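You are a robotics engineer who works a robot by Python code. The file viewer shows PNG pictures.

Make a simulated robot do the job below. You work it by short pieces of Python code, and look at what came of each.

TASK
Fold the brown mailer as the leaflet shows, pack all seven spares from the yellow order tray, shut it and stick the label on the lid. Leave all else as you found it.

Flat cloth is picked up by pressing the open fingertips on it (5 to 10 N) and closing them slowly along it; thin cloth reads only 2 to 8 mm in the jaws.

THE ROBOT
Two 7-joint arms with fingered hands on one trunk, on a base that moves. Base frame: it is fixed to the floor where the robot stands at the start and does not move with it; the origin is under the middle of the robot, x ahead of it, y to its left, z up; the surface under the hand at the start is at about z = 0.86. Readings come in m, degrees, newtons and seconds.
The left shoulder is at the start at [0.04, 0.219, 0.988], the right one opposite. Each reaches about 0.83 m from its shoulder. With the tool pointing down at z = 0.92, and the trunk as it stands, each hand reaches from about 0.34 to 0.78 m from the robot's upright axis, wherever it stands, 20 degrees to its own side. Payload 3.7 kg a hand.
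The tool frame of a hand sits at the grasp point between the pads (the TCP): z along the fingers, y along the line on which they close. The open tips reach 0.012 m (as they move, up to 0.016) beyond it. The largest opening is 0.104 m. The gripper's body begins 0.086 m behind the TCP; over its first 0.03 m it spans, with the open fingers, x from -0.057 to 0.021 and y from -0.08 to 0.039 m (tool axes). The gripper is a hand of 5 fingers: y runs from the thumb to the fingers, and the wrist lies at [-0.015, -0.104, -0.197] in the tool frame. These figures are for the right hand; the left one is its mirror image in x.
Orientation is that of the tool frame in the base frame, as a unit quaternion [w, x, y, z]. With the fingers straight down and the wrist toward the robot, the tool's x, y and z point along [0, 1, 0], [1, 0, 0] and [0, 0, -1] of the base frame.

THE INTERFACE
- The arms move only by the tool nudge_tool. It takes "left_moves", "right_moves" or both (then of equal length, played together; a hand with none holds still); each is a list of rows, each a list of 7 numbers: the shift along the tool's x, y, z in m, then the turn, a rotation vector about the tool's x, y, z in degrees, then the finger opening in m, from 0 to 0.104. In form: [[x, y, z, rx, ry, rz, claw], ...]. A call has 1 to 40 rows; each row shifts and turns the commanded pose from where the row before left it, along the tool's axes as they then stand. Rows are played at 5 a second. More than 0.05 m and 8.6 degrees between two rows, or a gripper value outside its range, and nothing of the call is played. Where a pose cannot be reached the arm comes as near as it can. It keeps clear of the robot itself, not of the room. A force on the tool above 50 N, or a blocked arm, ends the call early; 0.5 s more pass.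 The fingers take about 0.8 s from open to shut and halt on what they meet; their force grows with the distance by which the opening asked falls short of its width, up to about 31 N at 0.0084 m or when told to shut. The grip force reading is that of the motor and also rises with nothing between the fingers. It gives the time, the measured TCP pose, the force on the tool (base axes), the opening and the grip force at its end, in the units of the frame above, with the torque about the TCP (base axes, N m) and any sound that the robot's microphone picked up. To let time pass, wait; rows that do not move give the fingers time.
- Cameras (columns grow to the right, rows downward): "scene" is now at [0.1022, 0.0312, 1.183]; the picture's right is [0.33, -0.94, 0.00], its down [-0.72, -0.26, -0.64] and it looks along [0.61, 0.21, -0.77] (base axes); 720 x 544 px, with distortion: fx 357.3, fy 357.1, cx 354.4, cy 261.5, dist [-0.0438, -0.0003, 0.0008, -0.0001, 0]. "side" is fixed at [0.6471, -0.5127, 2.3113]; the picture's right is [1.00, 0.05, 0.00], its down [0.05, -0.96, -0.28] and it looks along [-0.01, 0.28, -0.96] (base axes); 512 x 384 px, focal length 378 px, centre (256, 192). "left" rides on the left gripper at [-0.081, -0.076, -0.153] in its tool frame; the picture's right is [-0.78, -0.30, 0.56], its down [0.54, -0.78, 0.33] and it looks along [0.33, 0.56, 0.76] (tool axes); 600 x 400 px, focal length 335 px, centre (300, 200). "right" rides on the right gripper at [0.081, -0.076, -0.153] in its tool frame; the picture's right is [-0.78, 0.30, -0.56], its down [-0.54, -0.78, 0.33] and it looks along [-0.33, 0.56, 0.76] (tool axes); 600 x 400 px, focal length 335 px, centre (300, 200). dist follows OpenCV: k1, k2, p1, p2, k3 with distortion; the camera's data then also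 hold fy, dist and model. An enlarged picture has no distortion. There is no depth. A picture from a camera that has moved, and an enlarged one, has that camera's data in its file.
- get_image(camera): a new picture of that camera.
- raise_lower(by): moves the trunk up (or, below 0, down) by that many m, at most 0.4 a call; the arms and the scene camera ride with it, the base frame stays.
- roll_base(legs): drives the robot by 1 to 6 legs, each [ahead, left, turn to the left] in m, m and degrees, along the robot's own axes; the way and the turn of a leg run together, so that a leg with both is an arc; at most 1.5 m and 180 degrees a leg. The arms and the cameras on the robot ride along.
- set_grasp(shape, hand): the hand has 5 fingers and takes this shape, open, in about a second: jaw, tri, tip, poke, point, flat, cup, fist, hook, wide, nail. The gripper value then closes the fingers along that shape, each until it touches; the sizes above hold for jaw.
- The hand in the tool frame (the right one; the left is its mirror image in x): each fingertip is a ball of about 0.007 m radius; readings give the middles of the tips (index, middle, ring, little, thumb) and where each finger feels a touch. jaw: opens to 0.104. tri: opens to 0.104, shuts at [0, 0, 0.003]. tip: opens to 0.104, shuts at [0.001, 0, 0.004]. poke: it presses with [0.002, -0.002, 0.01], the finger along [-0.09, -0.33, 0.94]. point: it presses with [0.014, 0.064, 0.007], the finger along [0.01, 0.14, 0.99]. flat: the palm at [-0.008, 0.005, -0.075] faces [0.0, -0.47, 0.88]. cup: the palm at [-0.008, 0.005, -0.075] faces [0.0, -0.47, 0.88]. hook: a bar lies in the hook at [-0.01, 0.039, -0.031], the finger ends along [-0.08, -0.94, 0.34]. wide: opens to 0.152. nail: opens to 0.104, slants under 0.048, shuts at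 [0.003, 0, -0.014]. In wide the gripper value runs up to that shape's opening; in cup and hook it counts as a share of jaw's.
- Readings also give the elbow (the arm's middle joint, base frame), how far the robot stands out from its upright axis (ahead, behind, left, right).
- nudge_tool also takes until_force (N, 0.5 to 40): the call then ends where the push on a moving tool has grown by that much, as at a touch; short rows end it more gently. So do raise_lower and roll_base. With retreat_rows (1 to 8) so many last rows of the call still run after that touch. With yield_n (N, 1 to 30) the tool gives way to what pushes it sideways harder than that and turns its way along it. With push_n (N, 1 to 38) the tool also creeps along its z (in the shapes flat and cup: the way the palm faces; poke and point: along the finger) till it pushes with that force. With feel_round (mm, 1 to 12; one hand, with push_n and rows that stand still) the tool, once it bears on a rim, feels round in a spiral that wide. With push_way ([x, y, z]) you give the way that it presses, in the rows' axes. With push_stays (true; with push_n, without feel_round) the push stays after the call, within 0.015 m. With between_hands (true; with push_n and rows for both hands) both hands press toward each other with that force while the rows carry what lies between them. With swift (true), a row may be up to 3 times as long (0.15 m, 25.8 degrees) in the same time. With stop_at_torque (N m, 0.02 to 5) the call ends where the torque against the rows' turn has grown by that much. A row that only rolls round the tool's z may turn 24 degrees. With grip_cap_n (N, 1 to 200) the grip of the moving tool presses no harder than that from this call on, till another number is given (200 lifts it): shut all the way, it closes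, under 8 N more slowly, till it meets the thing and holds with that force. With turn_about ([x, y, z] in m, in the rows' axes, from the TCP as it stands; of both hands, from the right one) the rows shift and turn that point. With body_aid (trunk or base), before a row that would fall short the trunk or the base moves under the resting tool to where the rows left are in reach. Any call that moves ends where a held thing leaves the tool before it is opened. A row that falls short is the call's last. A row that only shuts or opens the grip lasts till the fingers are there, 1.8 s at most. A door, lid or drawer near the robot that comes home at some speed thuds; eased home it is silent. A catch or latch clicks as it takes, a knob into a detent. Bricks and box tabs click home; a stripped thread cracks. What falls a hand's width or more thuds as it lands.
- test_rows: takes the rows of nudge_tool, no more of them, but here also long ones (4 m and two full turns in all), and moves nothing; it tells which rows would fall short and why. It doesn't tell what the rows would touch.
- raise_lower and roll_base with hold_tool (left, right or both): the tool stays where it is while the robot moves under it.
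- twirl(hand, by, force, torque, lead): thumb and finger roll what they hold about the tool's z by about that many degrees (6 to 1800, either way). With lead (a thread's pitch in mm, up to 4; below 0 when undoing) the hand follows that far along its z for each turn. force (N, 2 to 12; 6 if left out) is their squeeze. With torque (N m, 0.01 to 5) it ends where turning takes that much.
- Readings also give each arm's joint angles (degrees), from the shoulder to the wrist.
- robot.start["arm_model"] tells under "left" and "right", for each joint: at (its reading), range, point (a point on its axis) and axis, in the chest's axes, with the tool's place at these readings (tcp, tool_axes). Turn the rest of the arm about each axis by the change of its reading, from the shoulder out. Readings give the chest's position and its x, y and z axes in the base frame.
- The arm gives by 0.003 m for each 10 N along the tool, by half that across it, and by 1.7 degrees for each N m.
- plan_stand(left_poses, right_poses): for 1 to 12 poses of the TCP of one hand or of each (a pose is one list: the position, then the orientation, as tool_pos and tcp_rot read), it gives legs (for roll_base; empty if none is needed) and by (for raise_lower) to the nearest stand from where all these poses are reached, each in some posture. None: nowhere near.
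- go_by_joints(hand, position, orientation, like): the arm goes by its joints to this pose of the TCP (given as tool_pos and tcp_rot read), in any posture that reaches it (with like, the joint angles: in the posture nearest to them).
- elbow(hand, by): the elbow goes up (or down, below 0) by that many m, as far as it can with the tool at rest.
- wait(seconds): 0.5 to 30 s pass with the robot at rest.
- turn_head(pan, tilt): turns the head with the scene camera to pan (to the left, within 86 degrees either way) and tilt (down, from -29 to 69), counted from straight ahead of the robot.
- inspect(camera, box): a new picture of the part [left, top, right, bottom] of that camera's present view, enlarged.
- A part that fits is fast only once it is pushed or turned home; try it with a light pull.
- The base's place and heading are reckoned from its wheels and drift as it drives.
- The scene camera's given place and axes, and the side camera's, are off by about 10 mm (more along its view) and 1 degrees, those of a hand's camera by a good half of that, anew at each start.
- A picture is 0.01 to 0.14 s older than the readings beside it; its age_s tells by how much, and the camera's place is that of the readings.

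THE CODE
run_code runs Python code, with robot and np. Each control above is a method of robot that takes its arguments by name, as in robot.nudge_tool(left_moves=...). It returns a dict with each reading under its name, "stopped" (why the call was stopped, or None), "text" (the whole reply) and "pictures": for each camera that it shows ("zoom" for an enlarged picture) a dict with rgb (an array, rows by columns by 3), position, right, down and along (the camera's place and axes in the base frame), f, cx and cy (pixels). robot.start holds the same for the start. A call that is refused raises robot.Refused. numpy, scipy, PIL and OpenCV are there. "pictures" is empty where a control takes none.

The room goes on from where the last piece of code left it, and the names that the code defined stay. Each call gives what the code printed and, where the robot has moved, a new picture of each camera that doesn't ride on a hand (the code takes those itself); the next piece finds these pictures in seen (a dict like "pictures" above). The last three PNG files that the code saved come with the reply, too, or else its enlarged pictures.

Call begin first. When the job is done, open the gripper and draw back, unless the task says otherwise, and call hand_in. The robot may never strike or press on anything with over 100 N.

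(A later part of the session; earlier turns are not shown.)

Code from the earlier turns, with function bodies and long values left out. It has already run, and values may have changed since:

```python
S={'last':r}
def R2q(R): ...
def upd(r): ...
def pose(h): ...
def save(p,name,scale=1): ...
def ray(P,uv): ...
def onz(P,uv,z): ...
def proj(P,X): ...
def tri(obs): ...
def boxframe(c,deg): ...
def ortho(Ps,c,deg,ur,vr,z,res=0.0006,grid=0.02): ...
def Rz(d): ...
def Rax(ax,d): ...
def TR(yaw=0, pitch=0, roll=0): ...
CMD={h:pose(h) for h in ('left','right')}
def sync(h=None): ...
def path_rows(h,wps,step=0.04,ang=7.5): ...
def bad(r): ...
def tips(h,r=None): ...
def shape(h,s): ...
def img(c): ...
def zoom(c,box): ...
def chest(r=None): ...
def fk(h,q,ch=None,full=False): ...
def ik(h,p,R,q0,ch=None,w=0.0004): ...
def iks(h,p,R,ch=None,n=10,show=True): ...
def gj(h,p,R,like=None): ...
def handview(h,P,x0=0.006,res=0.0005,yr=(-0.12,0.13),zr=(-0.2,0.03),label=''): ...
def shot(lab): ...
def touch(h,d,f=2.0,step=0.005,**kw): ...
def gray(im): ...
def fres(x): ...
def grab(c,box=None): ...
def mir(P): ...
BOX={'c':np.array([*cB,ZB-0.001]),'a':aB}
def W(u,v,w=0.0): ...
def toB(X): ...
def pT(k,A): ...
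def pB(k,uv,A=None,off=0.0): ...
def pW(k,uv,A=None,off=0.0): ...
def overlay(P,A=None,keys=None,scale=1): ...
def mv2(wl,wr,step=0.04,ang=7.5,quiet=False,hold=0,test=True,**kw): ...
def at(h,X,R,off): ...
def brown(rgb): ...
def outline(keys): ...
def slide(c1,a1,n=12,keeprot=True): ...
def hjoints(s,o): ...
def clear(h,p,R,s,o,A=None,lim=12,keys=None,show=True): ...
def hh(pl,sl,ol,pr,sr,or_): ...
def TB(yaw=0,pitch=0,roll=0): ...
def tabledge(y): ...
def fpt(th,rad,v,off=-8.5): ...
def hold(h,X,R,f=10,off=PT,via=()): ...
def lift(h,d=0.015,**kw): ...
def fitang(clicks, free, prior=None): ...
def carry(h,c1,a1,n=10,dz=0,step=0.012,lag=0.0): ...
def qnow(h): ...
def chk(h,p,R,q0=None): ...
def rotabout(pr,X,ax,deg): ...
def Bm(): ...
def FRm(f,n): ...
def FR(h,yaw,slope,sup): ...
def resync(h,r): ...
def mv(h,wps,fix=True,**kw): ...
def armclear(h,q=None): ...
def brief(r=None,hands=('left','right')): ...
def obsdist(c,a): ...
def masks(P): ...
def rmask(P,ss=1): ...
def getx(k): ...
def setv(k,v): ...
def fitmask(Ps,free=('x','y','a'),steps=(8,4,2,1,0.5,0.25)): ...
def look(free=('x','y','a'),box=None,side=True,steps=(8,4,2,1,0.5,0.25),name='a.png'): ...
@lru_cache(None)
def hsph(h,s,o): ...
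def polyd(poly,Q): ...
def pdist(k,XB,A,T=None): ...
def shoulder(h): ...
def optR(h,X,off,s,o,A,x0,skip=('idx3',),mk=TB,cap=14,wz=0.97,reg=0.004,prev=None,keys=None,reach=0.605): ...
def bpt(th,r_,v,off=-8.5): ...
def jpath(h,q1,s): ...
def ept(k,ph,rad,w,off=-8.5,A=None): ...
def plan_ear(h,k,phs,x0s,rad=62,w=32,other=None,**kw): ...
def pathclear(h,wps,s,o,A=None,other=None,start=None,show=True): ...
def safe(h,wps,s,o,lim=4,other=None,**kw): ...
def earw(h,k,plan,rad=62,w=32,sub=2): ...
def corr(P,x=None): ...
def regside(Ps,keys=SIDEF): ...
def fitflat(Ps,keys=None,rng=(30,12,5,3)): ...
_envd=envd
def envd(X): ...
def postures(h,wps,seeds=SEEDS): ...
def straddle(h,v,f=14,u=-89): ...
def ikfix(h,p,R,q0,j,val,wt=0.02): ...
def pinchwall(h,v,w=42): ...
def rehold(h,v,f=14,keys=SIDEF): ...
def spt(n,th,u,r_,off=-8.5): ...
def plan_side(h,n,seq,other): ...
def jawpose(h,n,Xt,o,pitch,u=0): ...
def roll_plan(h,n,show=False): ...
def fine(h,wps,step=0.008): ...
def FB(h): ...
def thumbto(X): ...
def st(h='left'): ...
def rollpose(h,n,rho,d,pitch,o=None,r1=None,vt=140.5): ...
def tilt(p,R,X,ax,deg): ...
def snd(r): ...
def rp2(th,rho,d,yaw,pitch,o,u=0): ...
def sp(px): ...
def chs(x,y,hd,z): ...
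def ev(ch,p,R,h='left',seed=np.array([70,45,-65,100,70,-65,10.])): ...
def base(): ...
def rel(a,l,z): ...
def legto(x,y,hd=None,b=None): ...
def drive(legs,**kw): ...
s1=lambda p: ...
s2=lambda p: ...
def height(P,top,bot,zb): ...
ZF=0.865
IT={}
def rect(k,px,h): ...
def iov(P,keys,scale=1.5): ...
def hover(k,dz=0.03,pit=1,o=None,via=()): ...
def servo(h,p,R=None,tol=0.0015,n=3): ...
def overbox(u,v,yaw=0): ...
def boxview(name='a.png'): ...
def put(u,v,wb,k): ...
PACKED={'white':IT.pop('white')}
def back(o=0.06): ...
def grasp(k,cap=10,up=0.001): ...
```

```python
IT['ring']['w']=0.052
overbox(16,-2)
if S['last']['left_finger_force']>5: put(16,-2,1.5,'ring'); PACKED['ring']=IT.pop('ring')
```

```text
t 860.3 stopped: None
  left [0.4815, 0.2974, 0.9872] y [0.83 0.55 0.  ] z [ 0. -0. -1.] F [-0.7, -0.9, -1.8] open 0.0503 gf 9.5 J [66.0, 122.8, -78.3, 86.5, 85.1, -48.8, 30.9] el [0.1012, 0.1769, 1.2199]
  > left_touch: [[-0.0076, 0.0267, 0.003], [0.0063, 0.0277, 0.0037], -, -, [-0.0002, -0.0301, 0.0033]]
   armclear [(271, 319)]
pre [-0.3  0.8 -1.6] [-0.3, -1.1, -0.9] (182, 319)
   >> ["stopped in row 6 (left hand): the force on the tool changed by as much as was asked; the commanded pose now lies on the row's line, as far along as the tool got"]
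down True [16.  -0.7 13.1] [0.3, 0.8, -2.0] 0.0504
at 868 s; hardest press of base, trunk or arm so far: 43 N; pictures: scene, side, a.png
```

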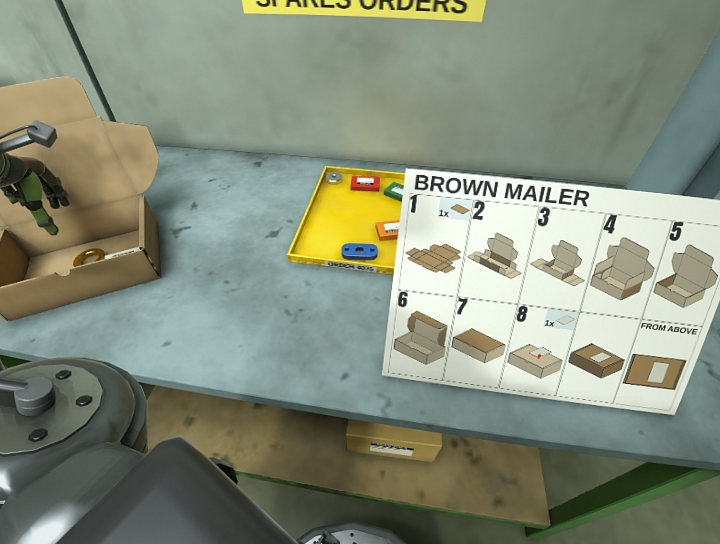

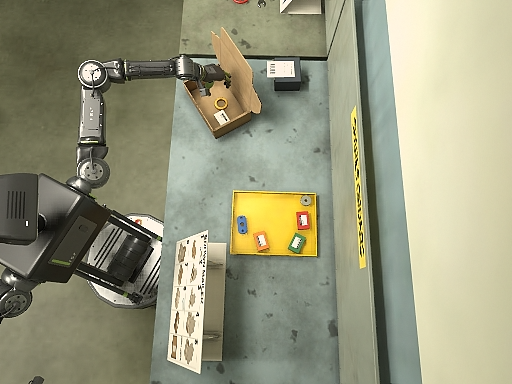

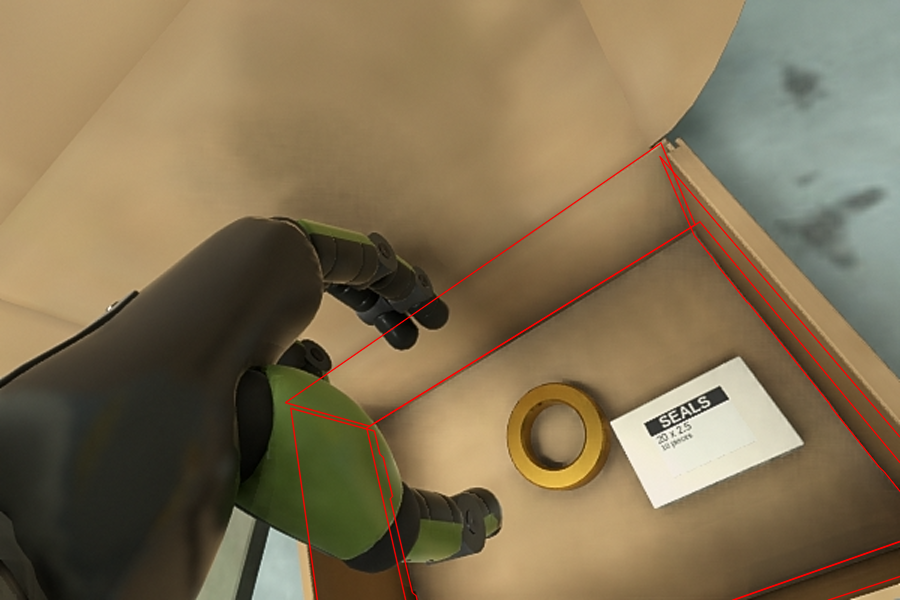

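```python
Za=grab('scene',[385,155,425,185]); Zb=grab('side',[195,220,220,240]); save(Za,'a.png'); save(Zb,'b.png')
Ps=grab('side'); Pc=grab('scene'); print(tri([(Pc,(405.5,169)),(Ps,(207.6,230))]), tri([(Pc,(383,376)),(Ps,(176.5,241.5))]))
```

```text
(array([ 0.495 , -0.3021,  1.1274]), [0.0002, 0.0002]) (array([ 0.3438, -0.3063,  0.8685]), [0.001, 0.001])
at 868 s; hardest press of base, trunk or arm so far: 43 N; pictures: a.png, b.png
```

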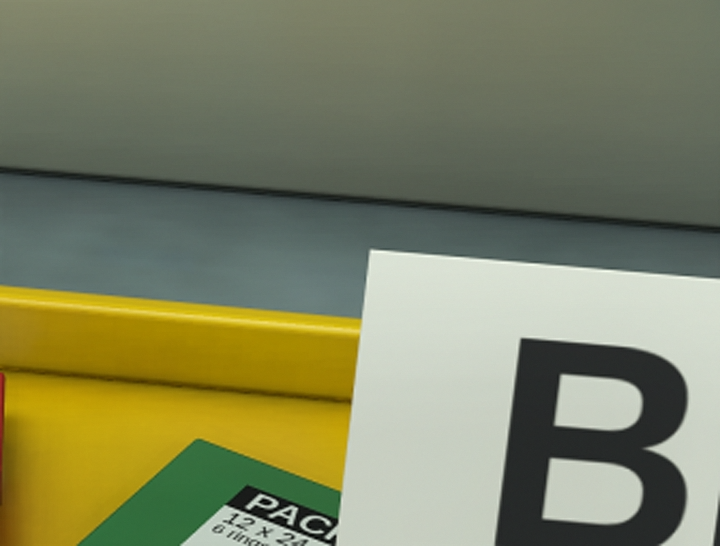

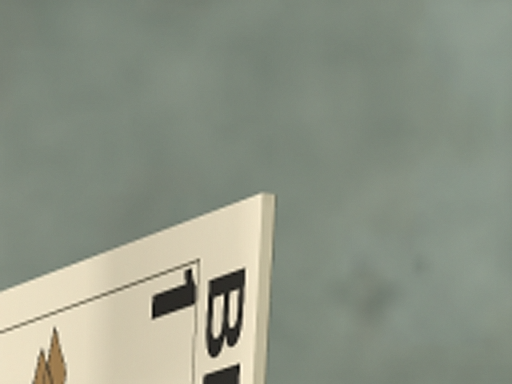

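```python
LEAF=dict(a=np.array([0.344,0.861]),b=np.array([0.498,1.13]),y=-0.299)
def leafd(X):
    a,b=LEAF['a'],LEAF['b']; t=np.clip((X[:,[0,2]]-a)@(b-a)/((b-a)@(b-a)),0,1); e=np.linalg.norm(X[:,[0,2]]-(a+t[:,None]*(b-a)),axis=1)
    return np.hypot(e,np.maximum(0,X[:,1]-LEAF['y']))
def armclear(h,q=None):
    q=qnow(h) if q is None else q; pts=fk(h,q,None,True)[2]
    X=np.r_[np.linspace(pts[1],pts[3],8),np.linspace(pts[3],pts[5],14)]; rad=np.r_[np.full(8,0.06),np.linspace(0.062,0.047,14)]
    d=np.hypot(np.maximum(0,0.268-X[:,0]),np.maximum(0,X[:,2]-0.861))-rad
    return round(float(d.min())*1000),round(float((leafd(X)-rad).min())*1000)
def envd(X): return np.minimum(_envd(X),leafd(X)*1000)
def lclear(p,R,h='left'):
    q,e,m=ik(h,p,R,np.array([65,60,-62,85,52,-63,45.])); C,Rr,Nn=hsph(h,'jaw',0.06); d=leafd(p+C@R.T)-Rr
    return armclear(h,q)[1],round(d.min()*1000),str(Nn[d.argmin()]),round(float(e),3),round(m)
for dz in (0,0.03,0.06):
    print(dz,'flange',[lclear(np.r_[IT['flange']['c'][:2],0.877+dz],TR(9,0,rl)) for rl in (0,-8)])
for yw,rl in ((19,0),(19,-12),(8,-10),(0,-10),(-8,-8)):
    print('orange',yw,rl,[lclear(np.r_[IT['orange']['c'][:2],0.877+dz],TR(yw,0,rl)) for dz in (0,0.03)])
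```

```text
0 flange [(24, 27, 'wrist', 0.0, 35), (50, 36, 'cam', 0.0, 36)]
0.03 flange [(21, 24, 'wrist', 0.0, 33), (48, 21, 'cam', 0.0, 34)]
0.06 flange [(22, 14, 'cam', 0.0, 31), (49, 6, 'cam', 0.0, 34)]
orange 19 0 [(23, 45, 'wrist', 0.0, 34), (12, 32, 'wrist', 0.0, 33)]
orange 19 -12 [(38, 43, 'wrist', 0.0, 41), (26, 29, 'wrist', 0.0, 39)]
orange 8 -10 [(50, 53, 'wrist', 0.0, 46), (38, 40, 'wrist', 0.0, 44)]
orange 0 -10 [(63, 65, 'wrist', 0.0, 51), (51, 53, 'wrist', 0.0, 49)]
orange -8 -8 [(71, 73, 'wrist', 0.0, 53), (60, 62, 'wrist', 0.0, 51)]
at 868 s; hardest press of base, trunk or arm so far: 43 N; pictures: none, as the robot has not moved
```

```python
def hover2(k,R,o,dz=0.027,side=(0.02,0.09),via=(),sh=(0,0)):
    v=IT[k]; p=np.r_[v['c'][:2]+sh,ZF+0.0125]
    mv('left',list(via)+[(p+[side[0],side[1],0.05],R,o),(p+[side[0]*.5,side[1]*.5,dz],R,o)],quiet=True); print(armclear('left'))
    mv('left',[(p+[0,0,dz],R,o)],step=0.015,quiet=True); brief(None,('left',))
    print('err',((pose('left')[0]-p)*1000).round(1)); Pl=grab('left'); S['Pl']=Pl; save(iov(Pl,IT),'a.png')
hover2('flange',TR(9,0,-4),0.046,via=back(0.046),sh=(0.002,0))
save(grab('side',[195,195,265,255]),'b.png',scale=1.5)
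```

```text
(161, 80)
t 873.0 stopped: None
  left [0.5973, -0.2298, 0.9052] y [ 0.99  0.16 -0.01] z [ 0.01 -0.07 -1.  ] F [0.2, -0.7, 0.4] open 0.0459 gf 0.1 J [58.1, 60.7, -58.7, 108.9, 41.8, -85.2, 77.8] el [0.3647, 0.0493, 1.0672]
   armclear [(147, 33)]
err [-0.8 -0.5 27.7]
at 873 s; hardest press of base, trunk or arm so far: 43 N; pictures: scene, side, a.png, b.png
```

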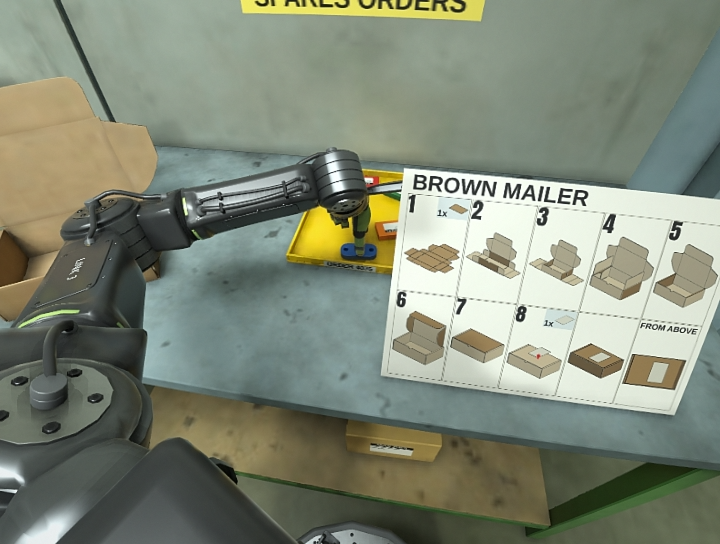

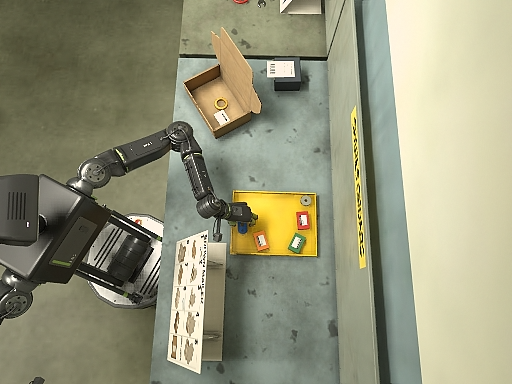

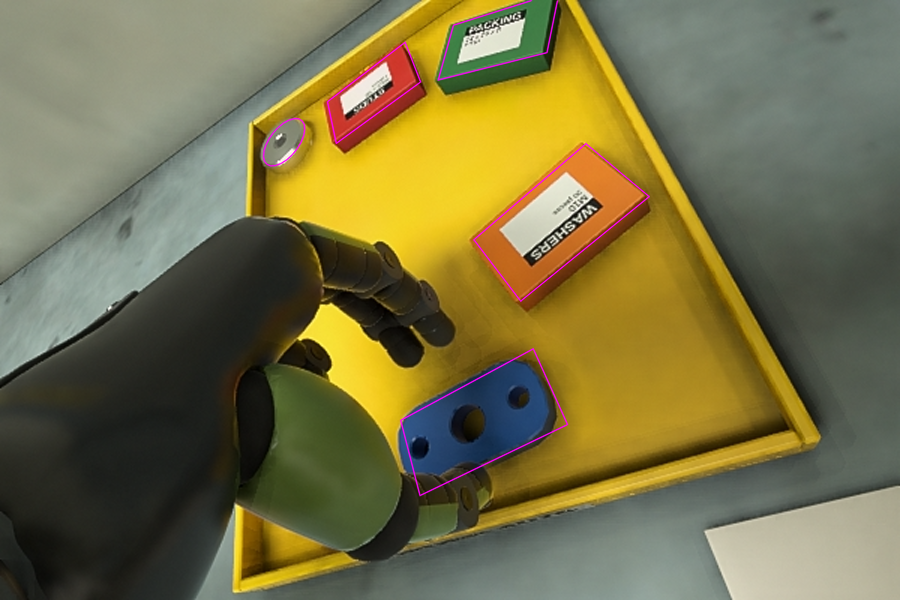

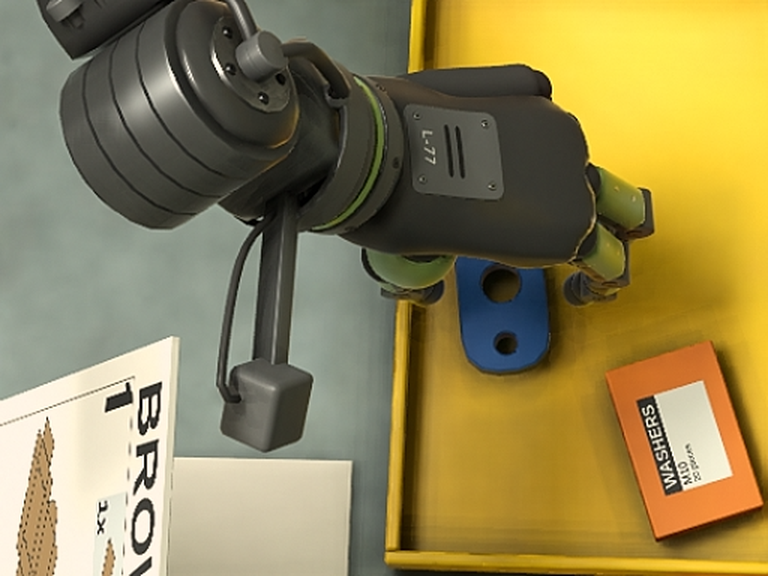

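```python
IT['flange']['c']=IT['flange']['c']+[0.002,0.003,0]
grasp('flange',cap=10,up=0)
```

```text
pre [-0.1 -0.  -0.9]
touch True tips z [0.8727 0.8723 0.8747] [1.9, -0.7, 0.8] [None, [0.0131, 0.0297, 0.0123], None, None, [0.0007, -0.04, -0.0019]]
grip 0.0315 9.6 [-0.5, -0.3, 0.9] tips z [0.8742 0.8721 0.8747]
lifted 0.0317 9.1 [0.21, -0.32, -1.66] None [[-0.0094, 0.0178, 0.0041], [0.0087, 0.0175, 0.0036], None, None, [0.0002, -0.018, 0.0029]]
at 878 s; hardest press of base, trunk or arm so far: 43 N; pictures: scene, side, a.png
```

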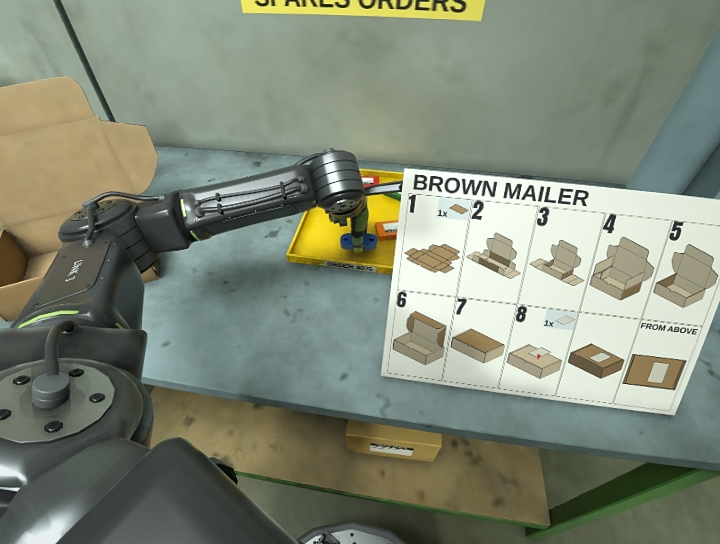

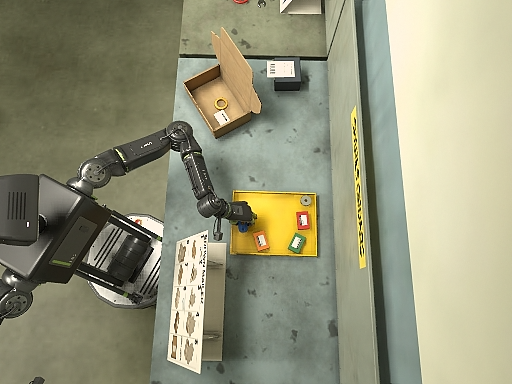

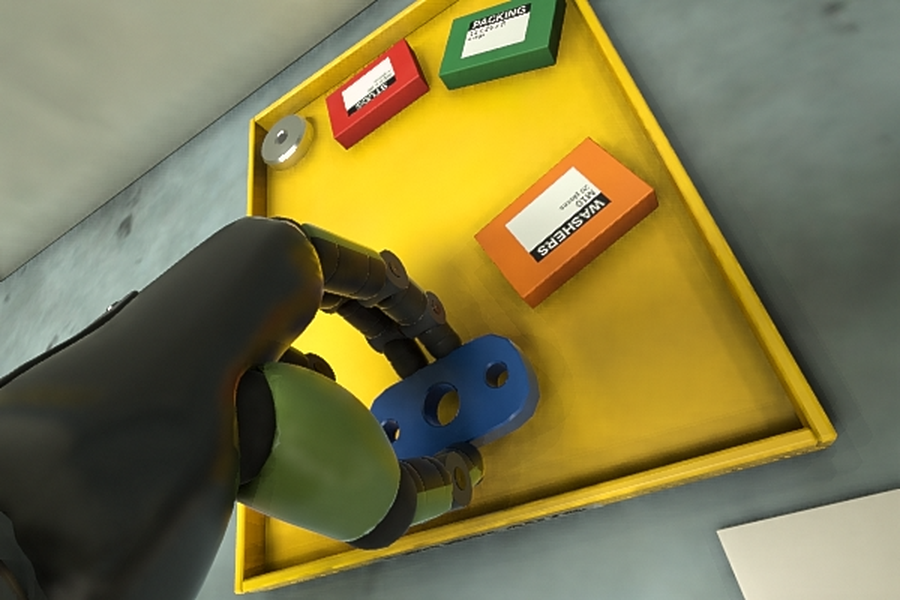

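```python
def overbox(u,v,yaw=0,roll=0,pit=0,first=None):
    h='left'; p=CMD[h][0]
    wps=([(p+first,None)] if first is not None else [])
    p=wps[-1][0] if wps else p
    wps+=[(np.r_[min(p[0],max(p[0]-0.06,0.62)),max(p[1]+0.04,-0.16),0.965],TR(3,pit,roll)),(np.array([0.57,-0.02,0.99]),TR(12,pit,roll)),(W(u-15,-150,128),TB(-8,pit,roll)),(W(u,v,125),TB(yaw,pit,roll))]
    r=mv(h,wps,step=0.03,quiet=True); brief(None,(h,)); snd(r)
IT['flange']['w']=0.034
overbox(-17,60,roll=-4,first=np.array([0.02,0.07,0.005]))
if S['last']['left_finger_force']>5: put(-17,60,1.5,'flange'); PACKED['flange']=IT.pop('flange')
```

```text
t 883.7 stopped: None
  left [0.421, 0.3322, 0.9876] y [0.83 0.55 0.  ] z [ 0.04 -0.06 -1.  ] F [0.0, -0.1, -1.9] open 0.0317 gf 10.4 J [70.0, 131.5, -83.7, 84.7, 98.7, -45.6, 15.4] el [0.0584, 0.1683, 1.2195]
  > left_touch: [[-0.009, 0.0178, 0.0045], [0.0088, 0.0175, 0.0048], -, -, [-0.0012, -0.018, 0.0029]]
   armclear [(268, 322)]
pre [ 1.6  0.1 -0.3] [0.6, -0.2, -0.9] (182, 322)
   >> ["stopped in row 6 (left hand): the force on the tool changed by as much as was asked; the commanded pose now lies on the row's line, as far along as the tool got"]
down True [-15.9  59.8  12.4] [-0.6, -0.1, -1.1] 0.033
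at 891 s; hardest press of base, trunk or arm so far: 43 N; pictures: scene, side, a.png
```

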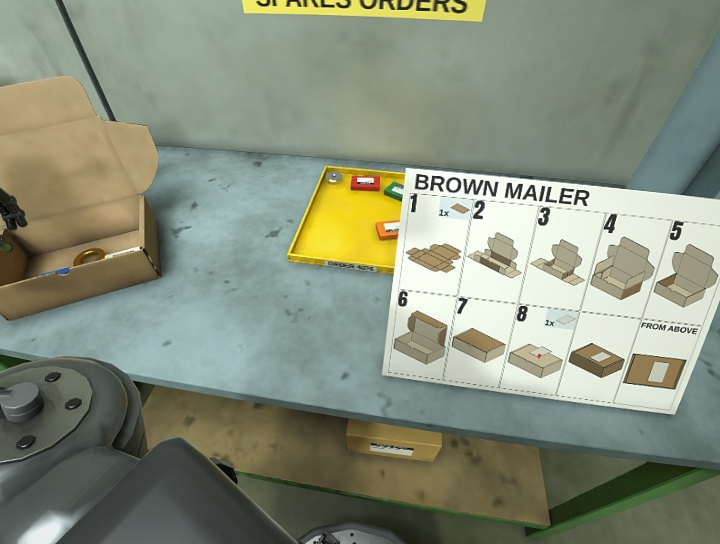

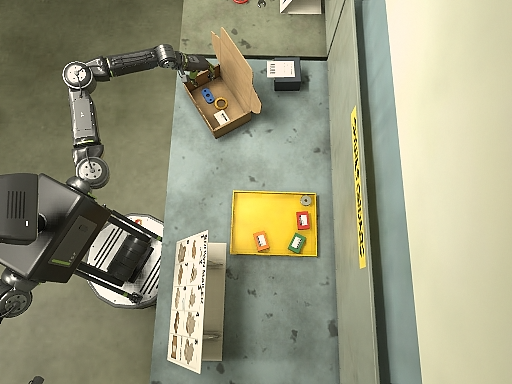

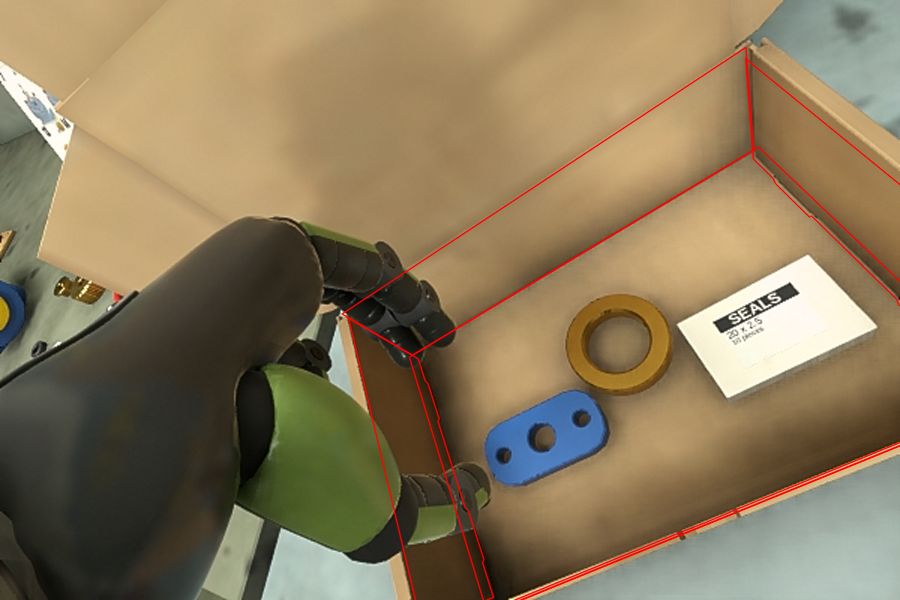

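```python
hover2('orange',TR(9,0,-8),0.062,dz=0.025,side=(0.01,0.10),via=[(W(-25,0,128),TB(0),0.062)]+back(0.062))
save(grab('side',[195,195,285,265]),'b.png',scale=1.5)
```

```text
resync left 3.7 0.5
(125, 69)
t 898.1 stopped: None
  left [0.6743, -0.287, 0.9012] y [ 0.99  0.16 -0.  ] z [ 0.02 -0.14 -0.99] F [-0.3, -0.6, 0.2] open 0.0603 gf 0.2 J [59.0, 45.2, -52.2, 87.2, 36.8, -80.6, 68.3] el [0.3936, -0.0276, 1.0359]
   armclear [(117, 36)]
err [ 0.9  1.5 23.7]
at 898 s; hardest press of base, trunk or arm so far: 43 N; pictures: scene, side, a.png, b.png
```

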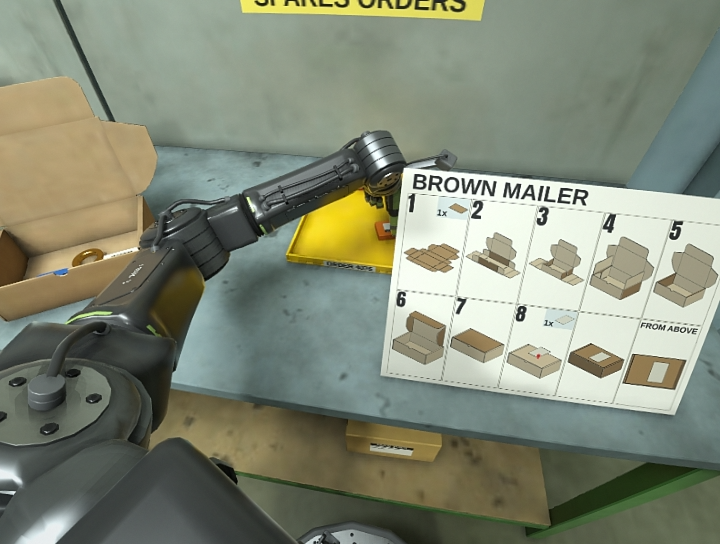

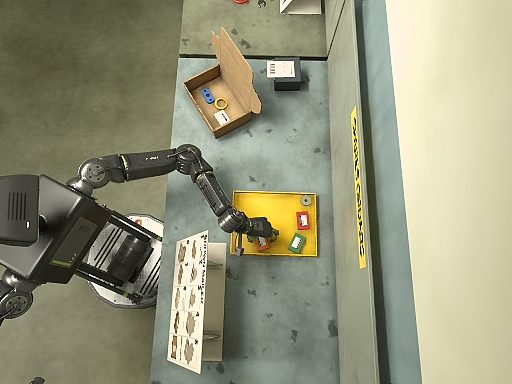

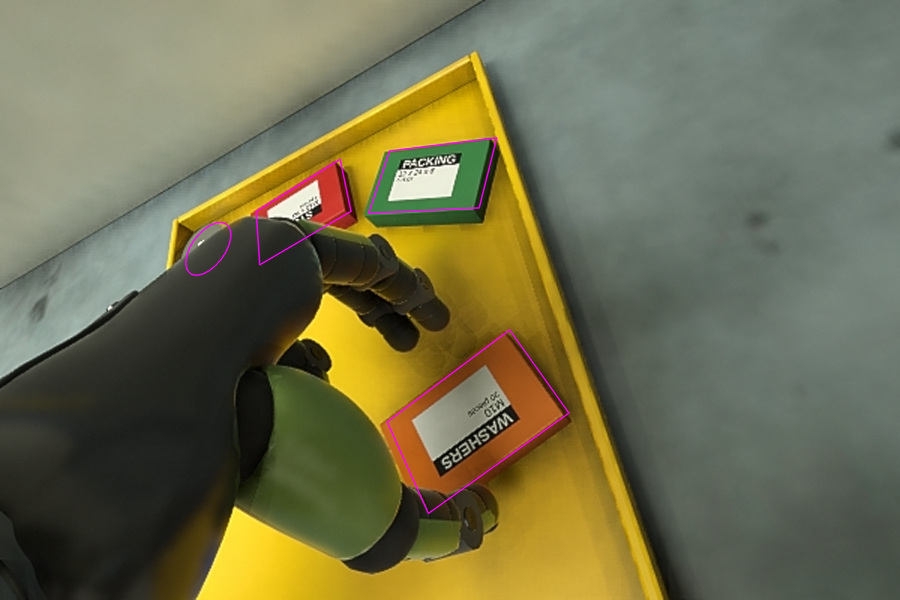

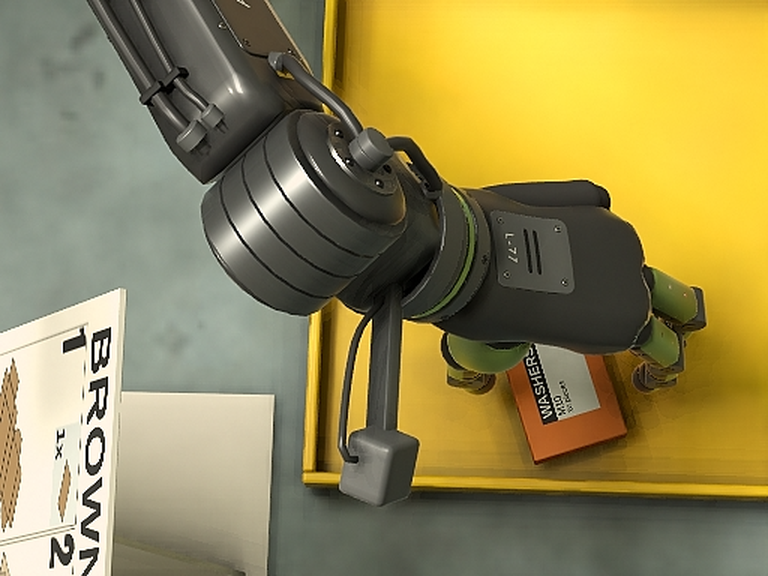

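```python
IT['orange']['c']=IT['orange']['c']+[0,0.001,0]
grasp('orange',cap=9,up=0.0005)
```

```text
pre [-0.7 -0.5 -0.4]
touch True tips z [0.8763 0.8737 0.8758] [0.3, -0.5, 1.8] [None, [0.0131, 0.0371, 0.0123], None, None, None]
grip 0.0424 9.6 [-0.1, 0.8, 0.6] tips z [0.8752 0.8746 0.8761]
lifted 0.0423 9.2 [-0.03, -0.14, -0.98] None [[-0.0091, 0.0237, 0.0035], [0.0077, 0.0217, 0.0027], None, None, [0.0006, -0.0231, 0.002]]
at 904 s; hardest press of base, trunk or arm so far: 43 N; pictures: scene, side, a.png
```

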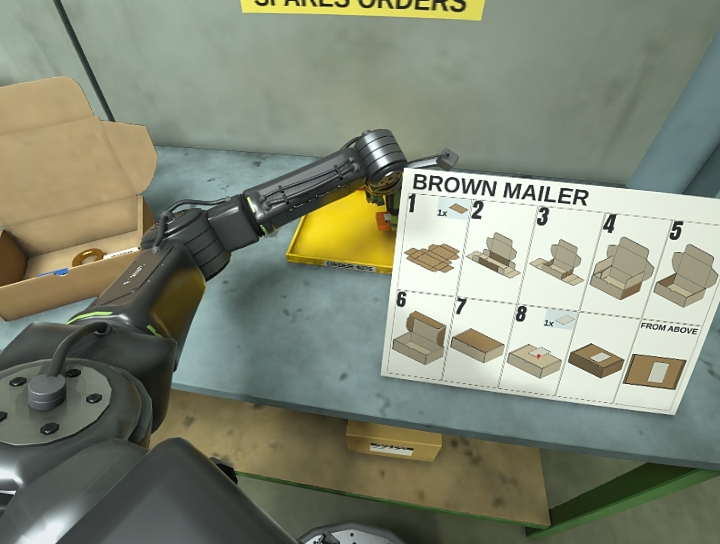

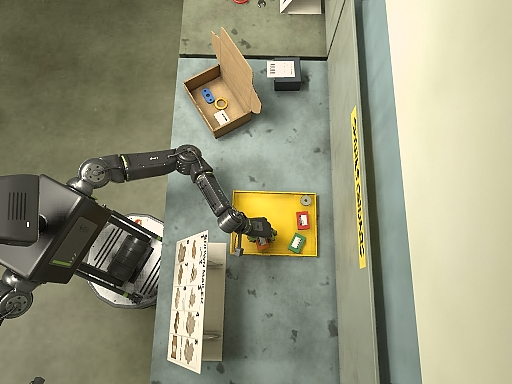

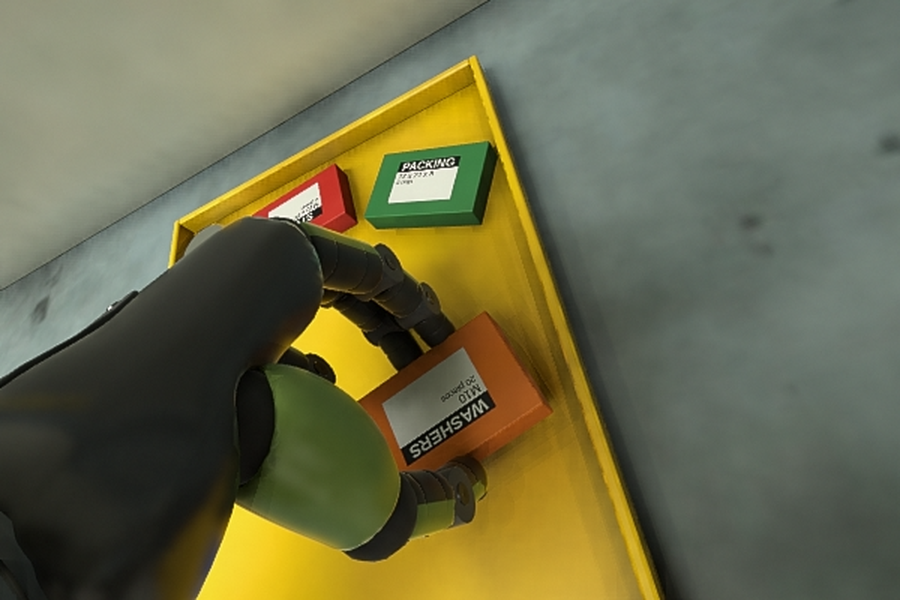

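```python
overbox(-17,-68,yaw=-4,roll=-8,first=np.array([0.015,0.10,0.005]))
if S['last']['left_finger_force']>5: put(-17,-68,15.5,'orange'); PACKED['orange']=IT.pop('orange')
```

```text
t 909.7 stopped: None
  left [0.489, 0.2255, 0.9909] y [0.87 0.5  0.  ] z [ 0.07 -0.12 -0.99] F [0.1, -0.4, -1.3] open 0.0417 gf 9.1 J [55.7, 127.3, -75.1, 97.2, 94.4, -38.7, 35.6] el [0.0977, 0.1662, 1.2533]
  > left_touch: [[-0.01, 0.0242, 0.0033], [0.0088, 0.0208, 0.0032], -, -, [0.0007, -0.0227, 0.0019]]
   armclear [(269, 322)]
pre [ 0.1 -0.6  1. ] [-0.5, -0.3, -0.9] (195, 322)
   >> ["stopped in row 6 (left hand): the force on the tool changed by as much as was asked; the commanded pose now lies on the row's line, as far along as the tool got"]
down True [-15.8 -66.4  27.7] [0.7, 1.5, 0.9] 0.0416
at 917 s; hardest press of base, trunk or arm so far: 43 N; pictures: scene, side, a.png
```

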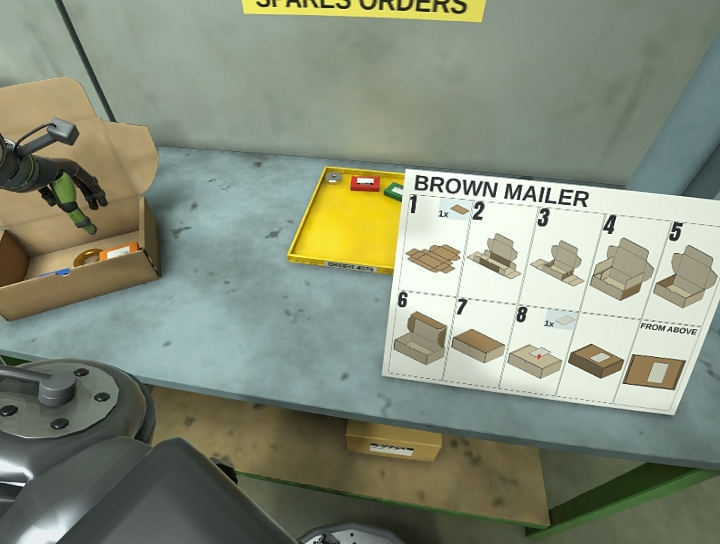

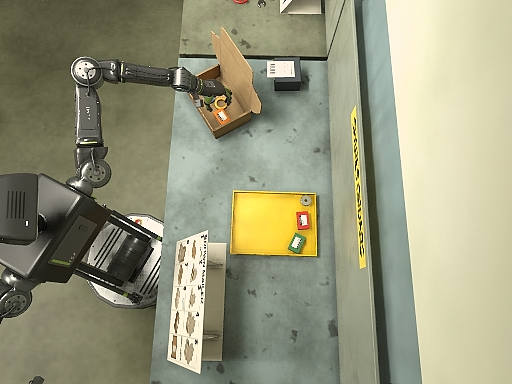

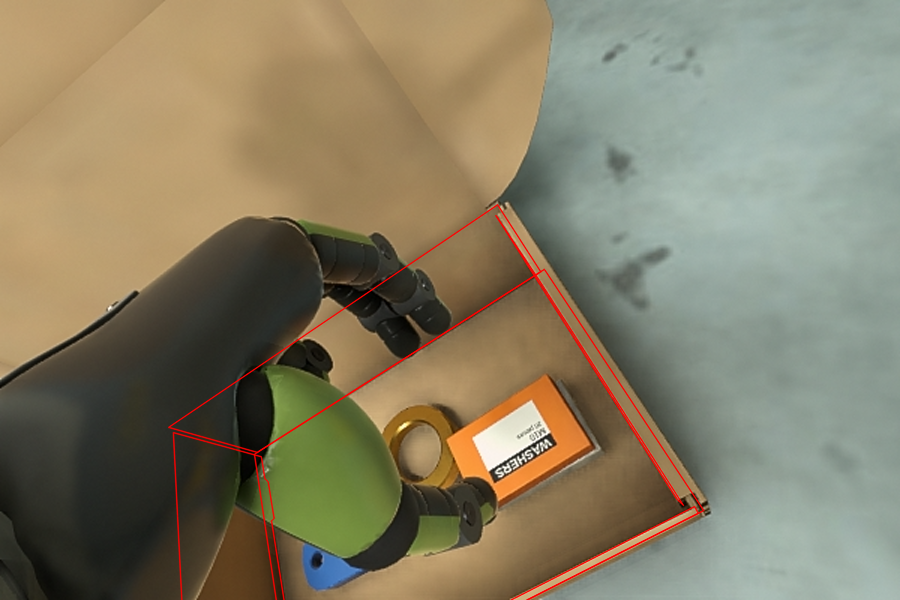

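```python
mv('left',back(0.06)+[(np.array([0.68,-0.14,0.96]),TR(0),0.06)],quiet=True)
upd(robot.raise_lower(by=-0.04,hold_tool='left')); sync('left'); sync('right'); brief(None,('left',))
def treach(k,R,dz=0):
    p=np.r_[IT[k]['c'][:2],ZF+0.009+dz]; t=robot.test_rows(left_moves=path_rows('left',[(p+[0,0,0.04],R),(p,R)])[0])['text'].split('\n')[0][:200]
    q,e,m=ik('left',p,R,qnow('left')); pts=fk('left',q,None,True)[2]; print(k,t,'d',np.linalg.norm(pts[5]-pts[1]).round(3),armclear('left',q))
treach('red',TR(6,3)); treach('green',TR(-25,3)); treach('green',TR(-15,3)); treach('disc',TR(0,25),0.01)
```

```text
resync left 3.1 0.5
t 922.2 stopped: None
  left [0.6789, -0.136, 0.9596] y [1.   0.01 0.  ] z [ 0. -0. -1.] F [0.4, 0.2, -0.5] open 0.0583 gf 0.0 J [58.0, 60.6, -35.2, 89.9, 48.8, -86.6, 38.8] el [0.3625, 0.048, 1.0386]
   armclear [(115, 146)]
red every row is in reach d 0.61 (152, 80)
green every row is in reach d 0.609 (147, 64)
green every row is in reach d 0.603 (137, 69)
disc every row is in reach d 0.563 (75, 197)
at 922 s; hardest press of base, trunk or arm so far: 43 N; pictures: scene, side
```

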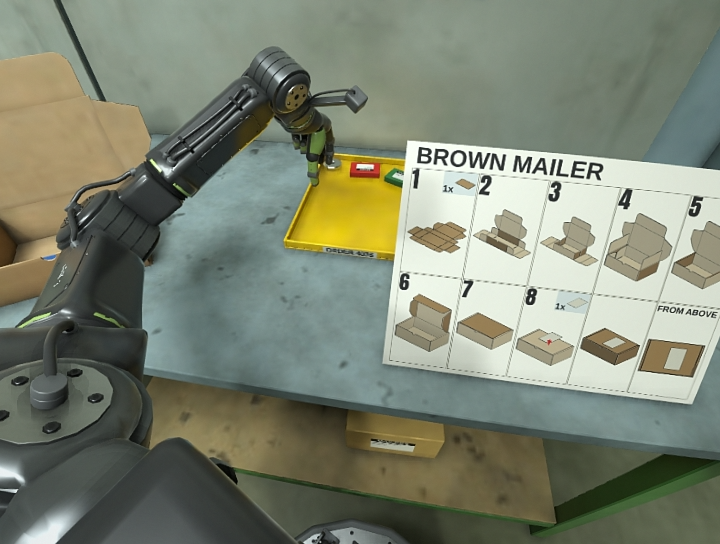

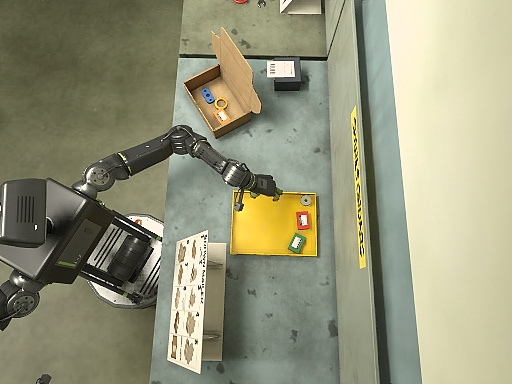

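```python
drive([[0,0,-5.0]],hold_tool='left')
treach('red',TR(6,3)); treach('green',TR(-22,3))
IT['red']['w']=0.044
hover2('red',TR(6,3),0.056,dz=0.028,side=(-0.05,0.02))
save(grab('side',[270,185,340,260]),'b.png',scale=1.5)
```

```text
base [ -0.0135  -0.3104 -30.1   ] None 43 N
red every row is in reach d 0.594 (132, 115)
green every row is in reach d 0.59 (125, 95)
resync left 4.4 0.2
(110, 135)
resync left 3.2 0.1
t 927.5 stopped: None
  left [0.8346, -0.2022, 0.9051] y [0.99 0.1  0.06] z [ 0.06  0.   -1.  ] F [0.9, -0.1, 0.6] open 0.0558 gf 0.1 J [73.4, 37.3, -39.9, 37.2, 31.7, -64.9, 28.1] el [0.4395, -0.1147, 1.0536]
   armclear [(129, 110)]
err [-0.2 -0.3 27.6]
at 927 s; hardest press of base, trunk or arm so far: 43 N; pictures: scene, side, a.png, b.png
```

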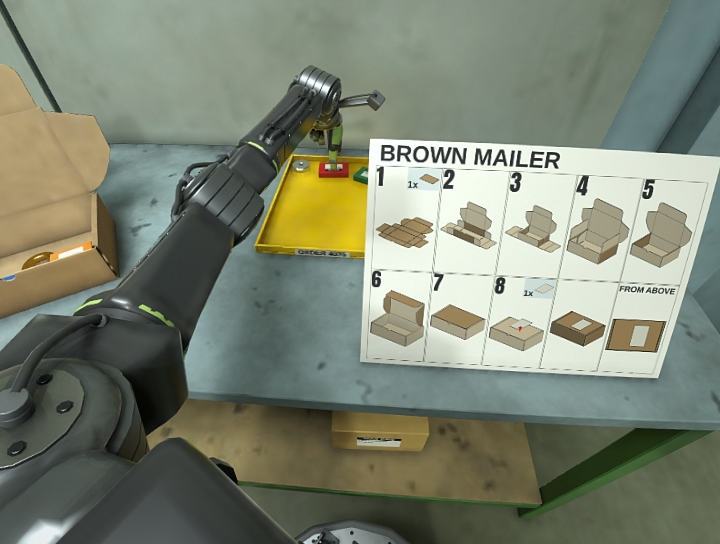

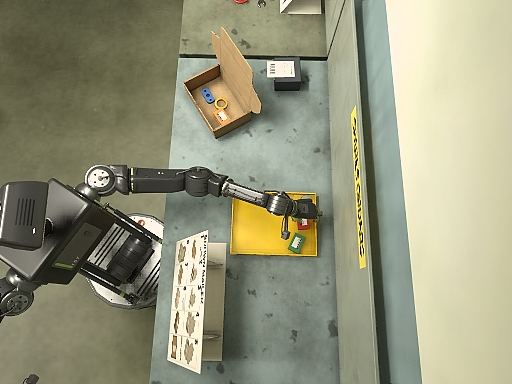

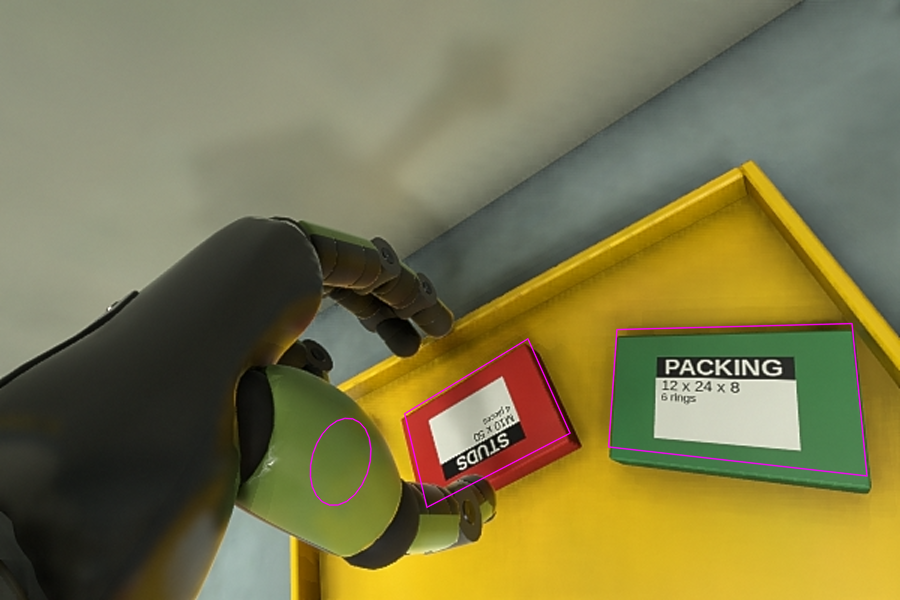

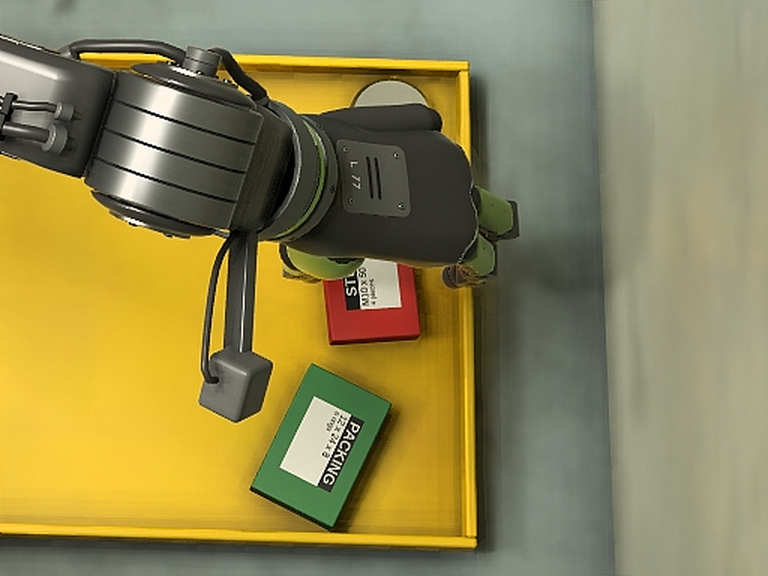

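```python
IT['red']['c']=IT['red']['c']+[-0.0025,0,0]
grasp('red',cap=10,up=0.0005)
```

```text
pre [-0.4  0.4  1. ]
touch True tips z [0.8785 0.8787 0.8752] [0.3, 0.4, 1.1] [None, None, None, None, [-0.004, -0.0403, 0.0124]]
resync left 2.8 0.0
grip 0.0413 10.4 [0.8, 0.3, 0.6] tips z [0.8767 0.8776 0.8751]
lifted 0.0412 9.6 [0.01, -0.12, -1.27] None [[-0.0098, 0.0221, 0.0027], [0.0082, 0.0223, 0.0029], None, None, [-0.0002, -0.0224, 0.0032]]
at 934 s; hardest press of base, trunk or arm so far: 43 N; pictures: scene, side, a.png
```

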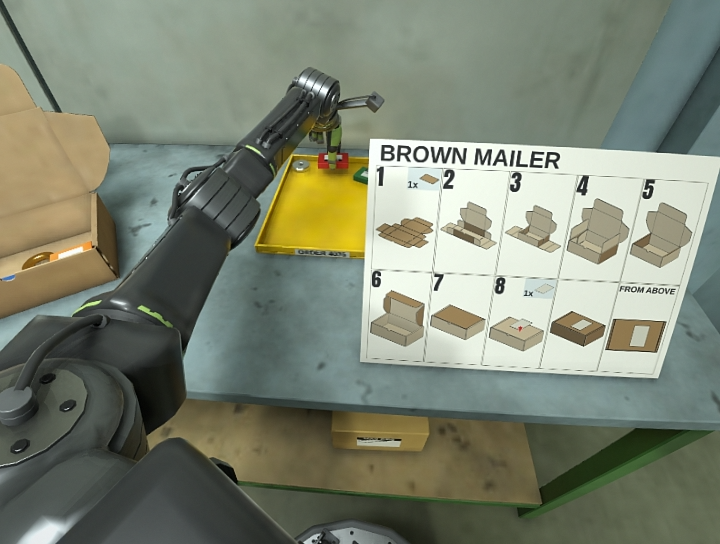

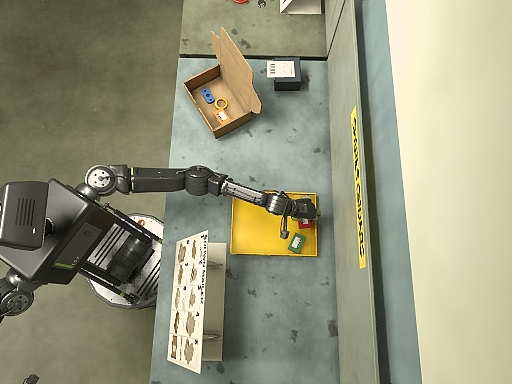

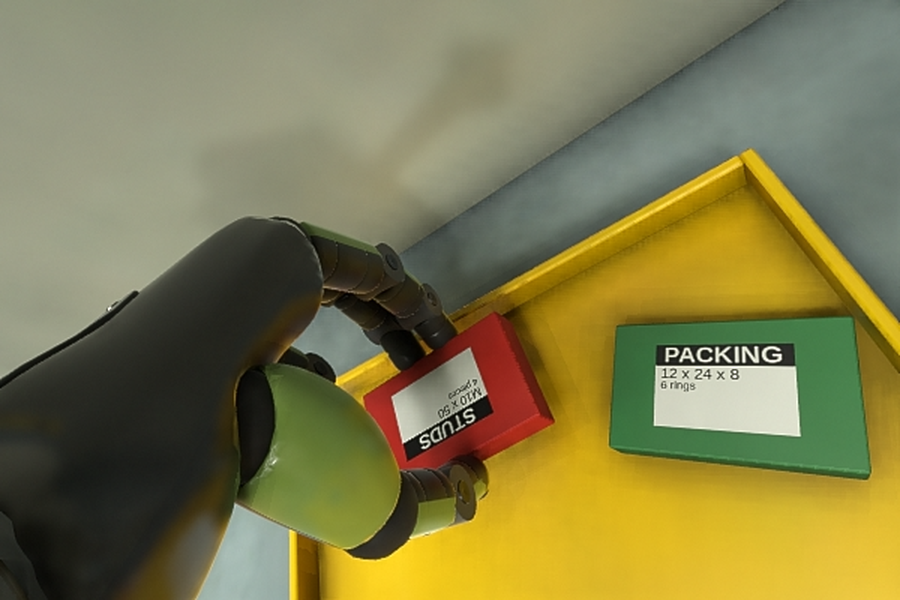

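```python
overbox(-17,61,pit=3,first=np.array([-0.06,0.02,0.02])); boxview()
print(robot.test_rows(left_moves=path_rows('left',[(W(-17,61,25),None)])[0])['text'].split('\n')[0])
```

```text
t 940.5 stopped: None
  left [0.4158, 0.3332, 0.9895] y [0.83 0.56 0.05] z [ 0.04  0.03 -1.  ] F [0.6, -0.1, -1.9] open 0.0402 gf 9.8 J [65.9, 141.0, -82.1, 87.7, 98.7, -44.3, 15.4] el [0.0538, 0.1478, 1.2068]
  > left_touch: [[-0.0096, 0.0228, 0.0039], [0.0082, 0.0225, 0.0027], -, -, [0.0001, -0.0223, 0.0029]]
   armclear [(227, 287)]
every row is in reach
at 940 s; hardest press of base, trunk or arm so far: 43 N; pictures: scene, side, a.png
```

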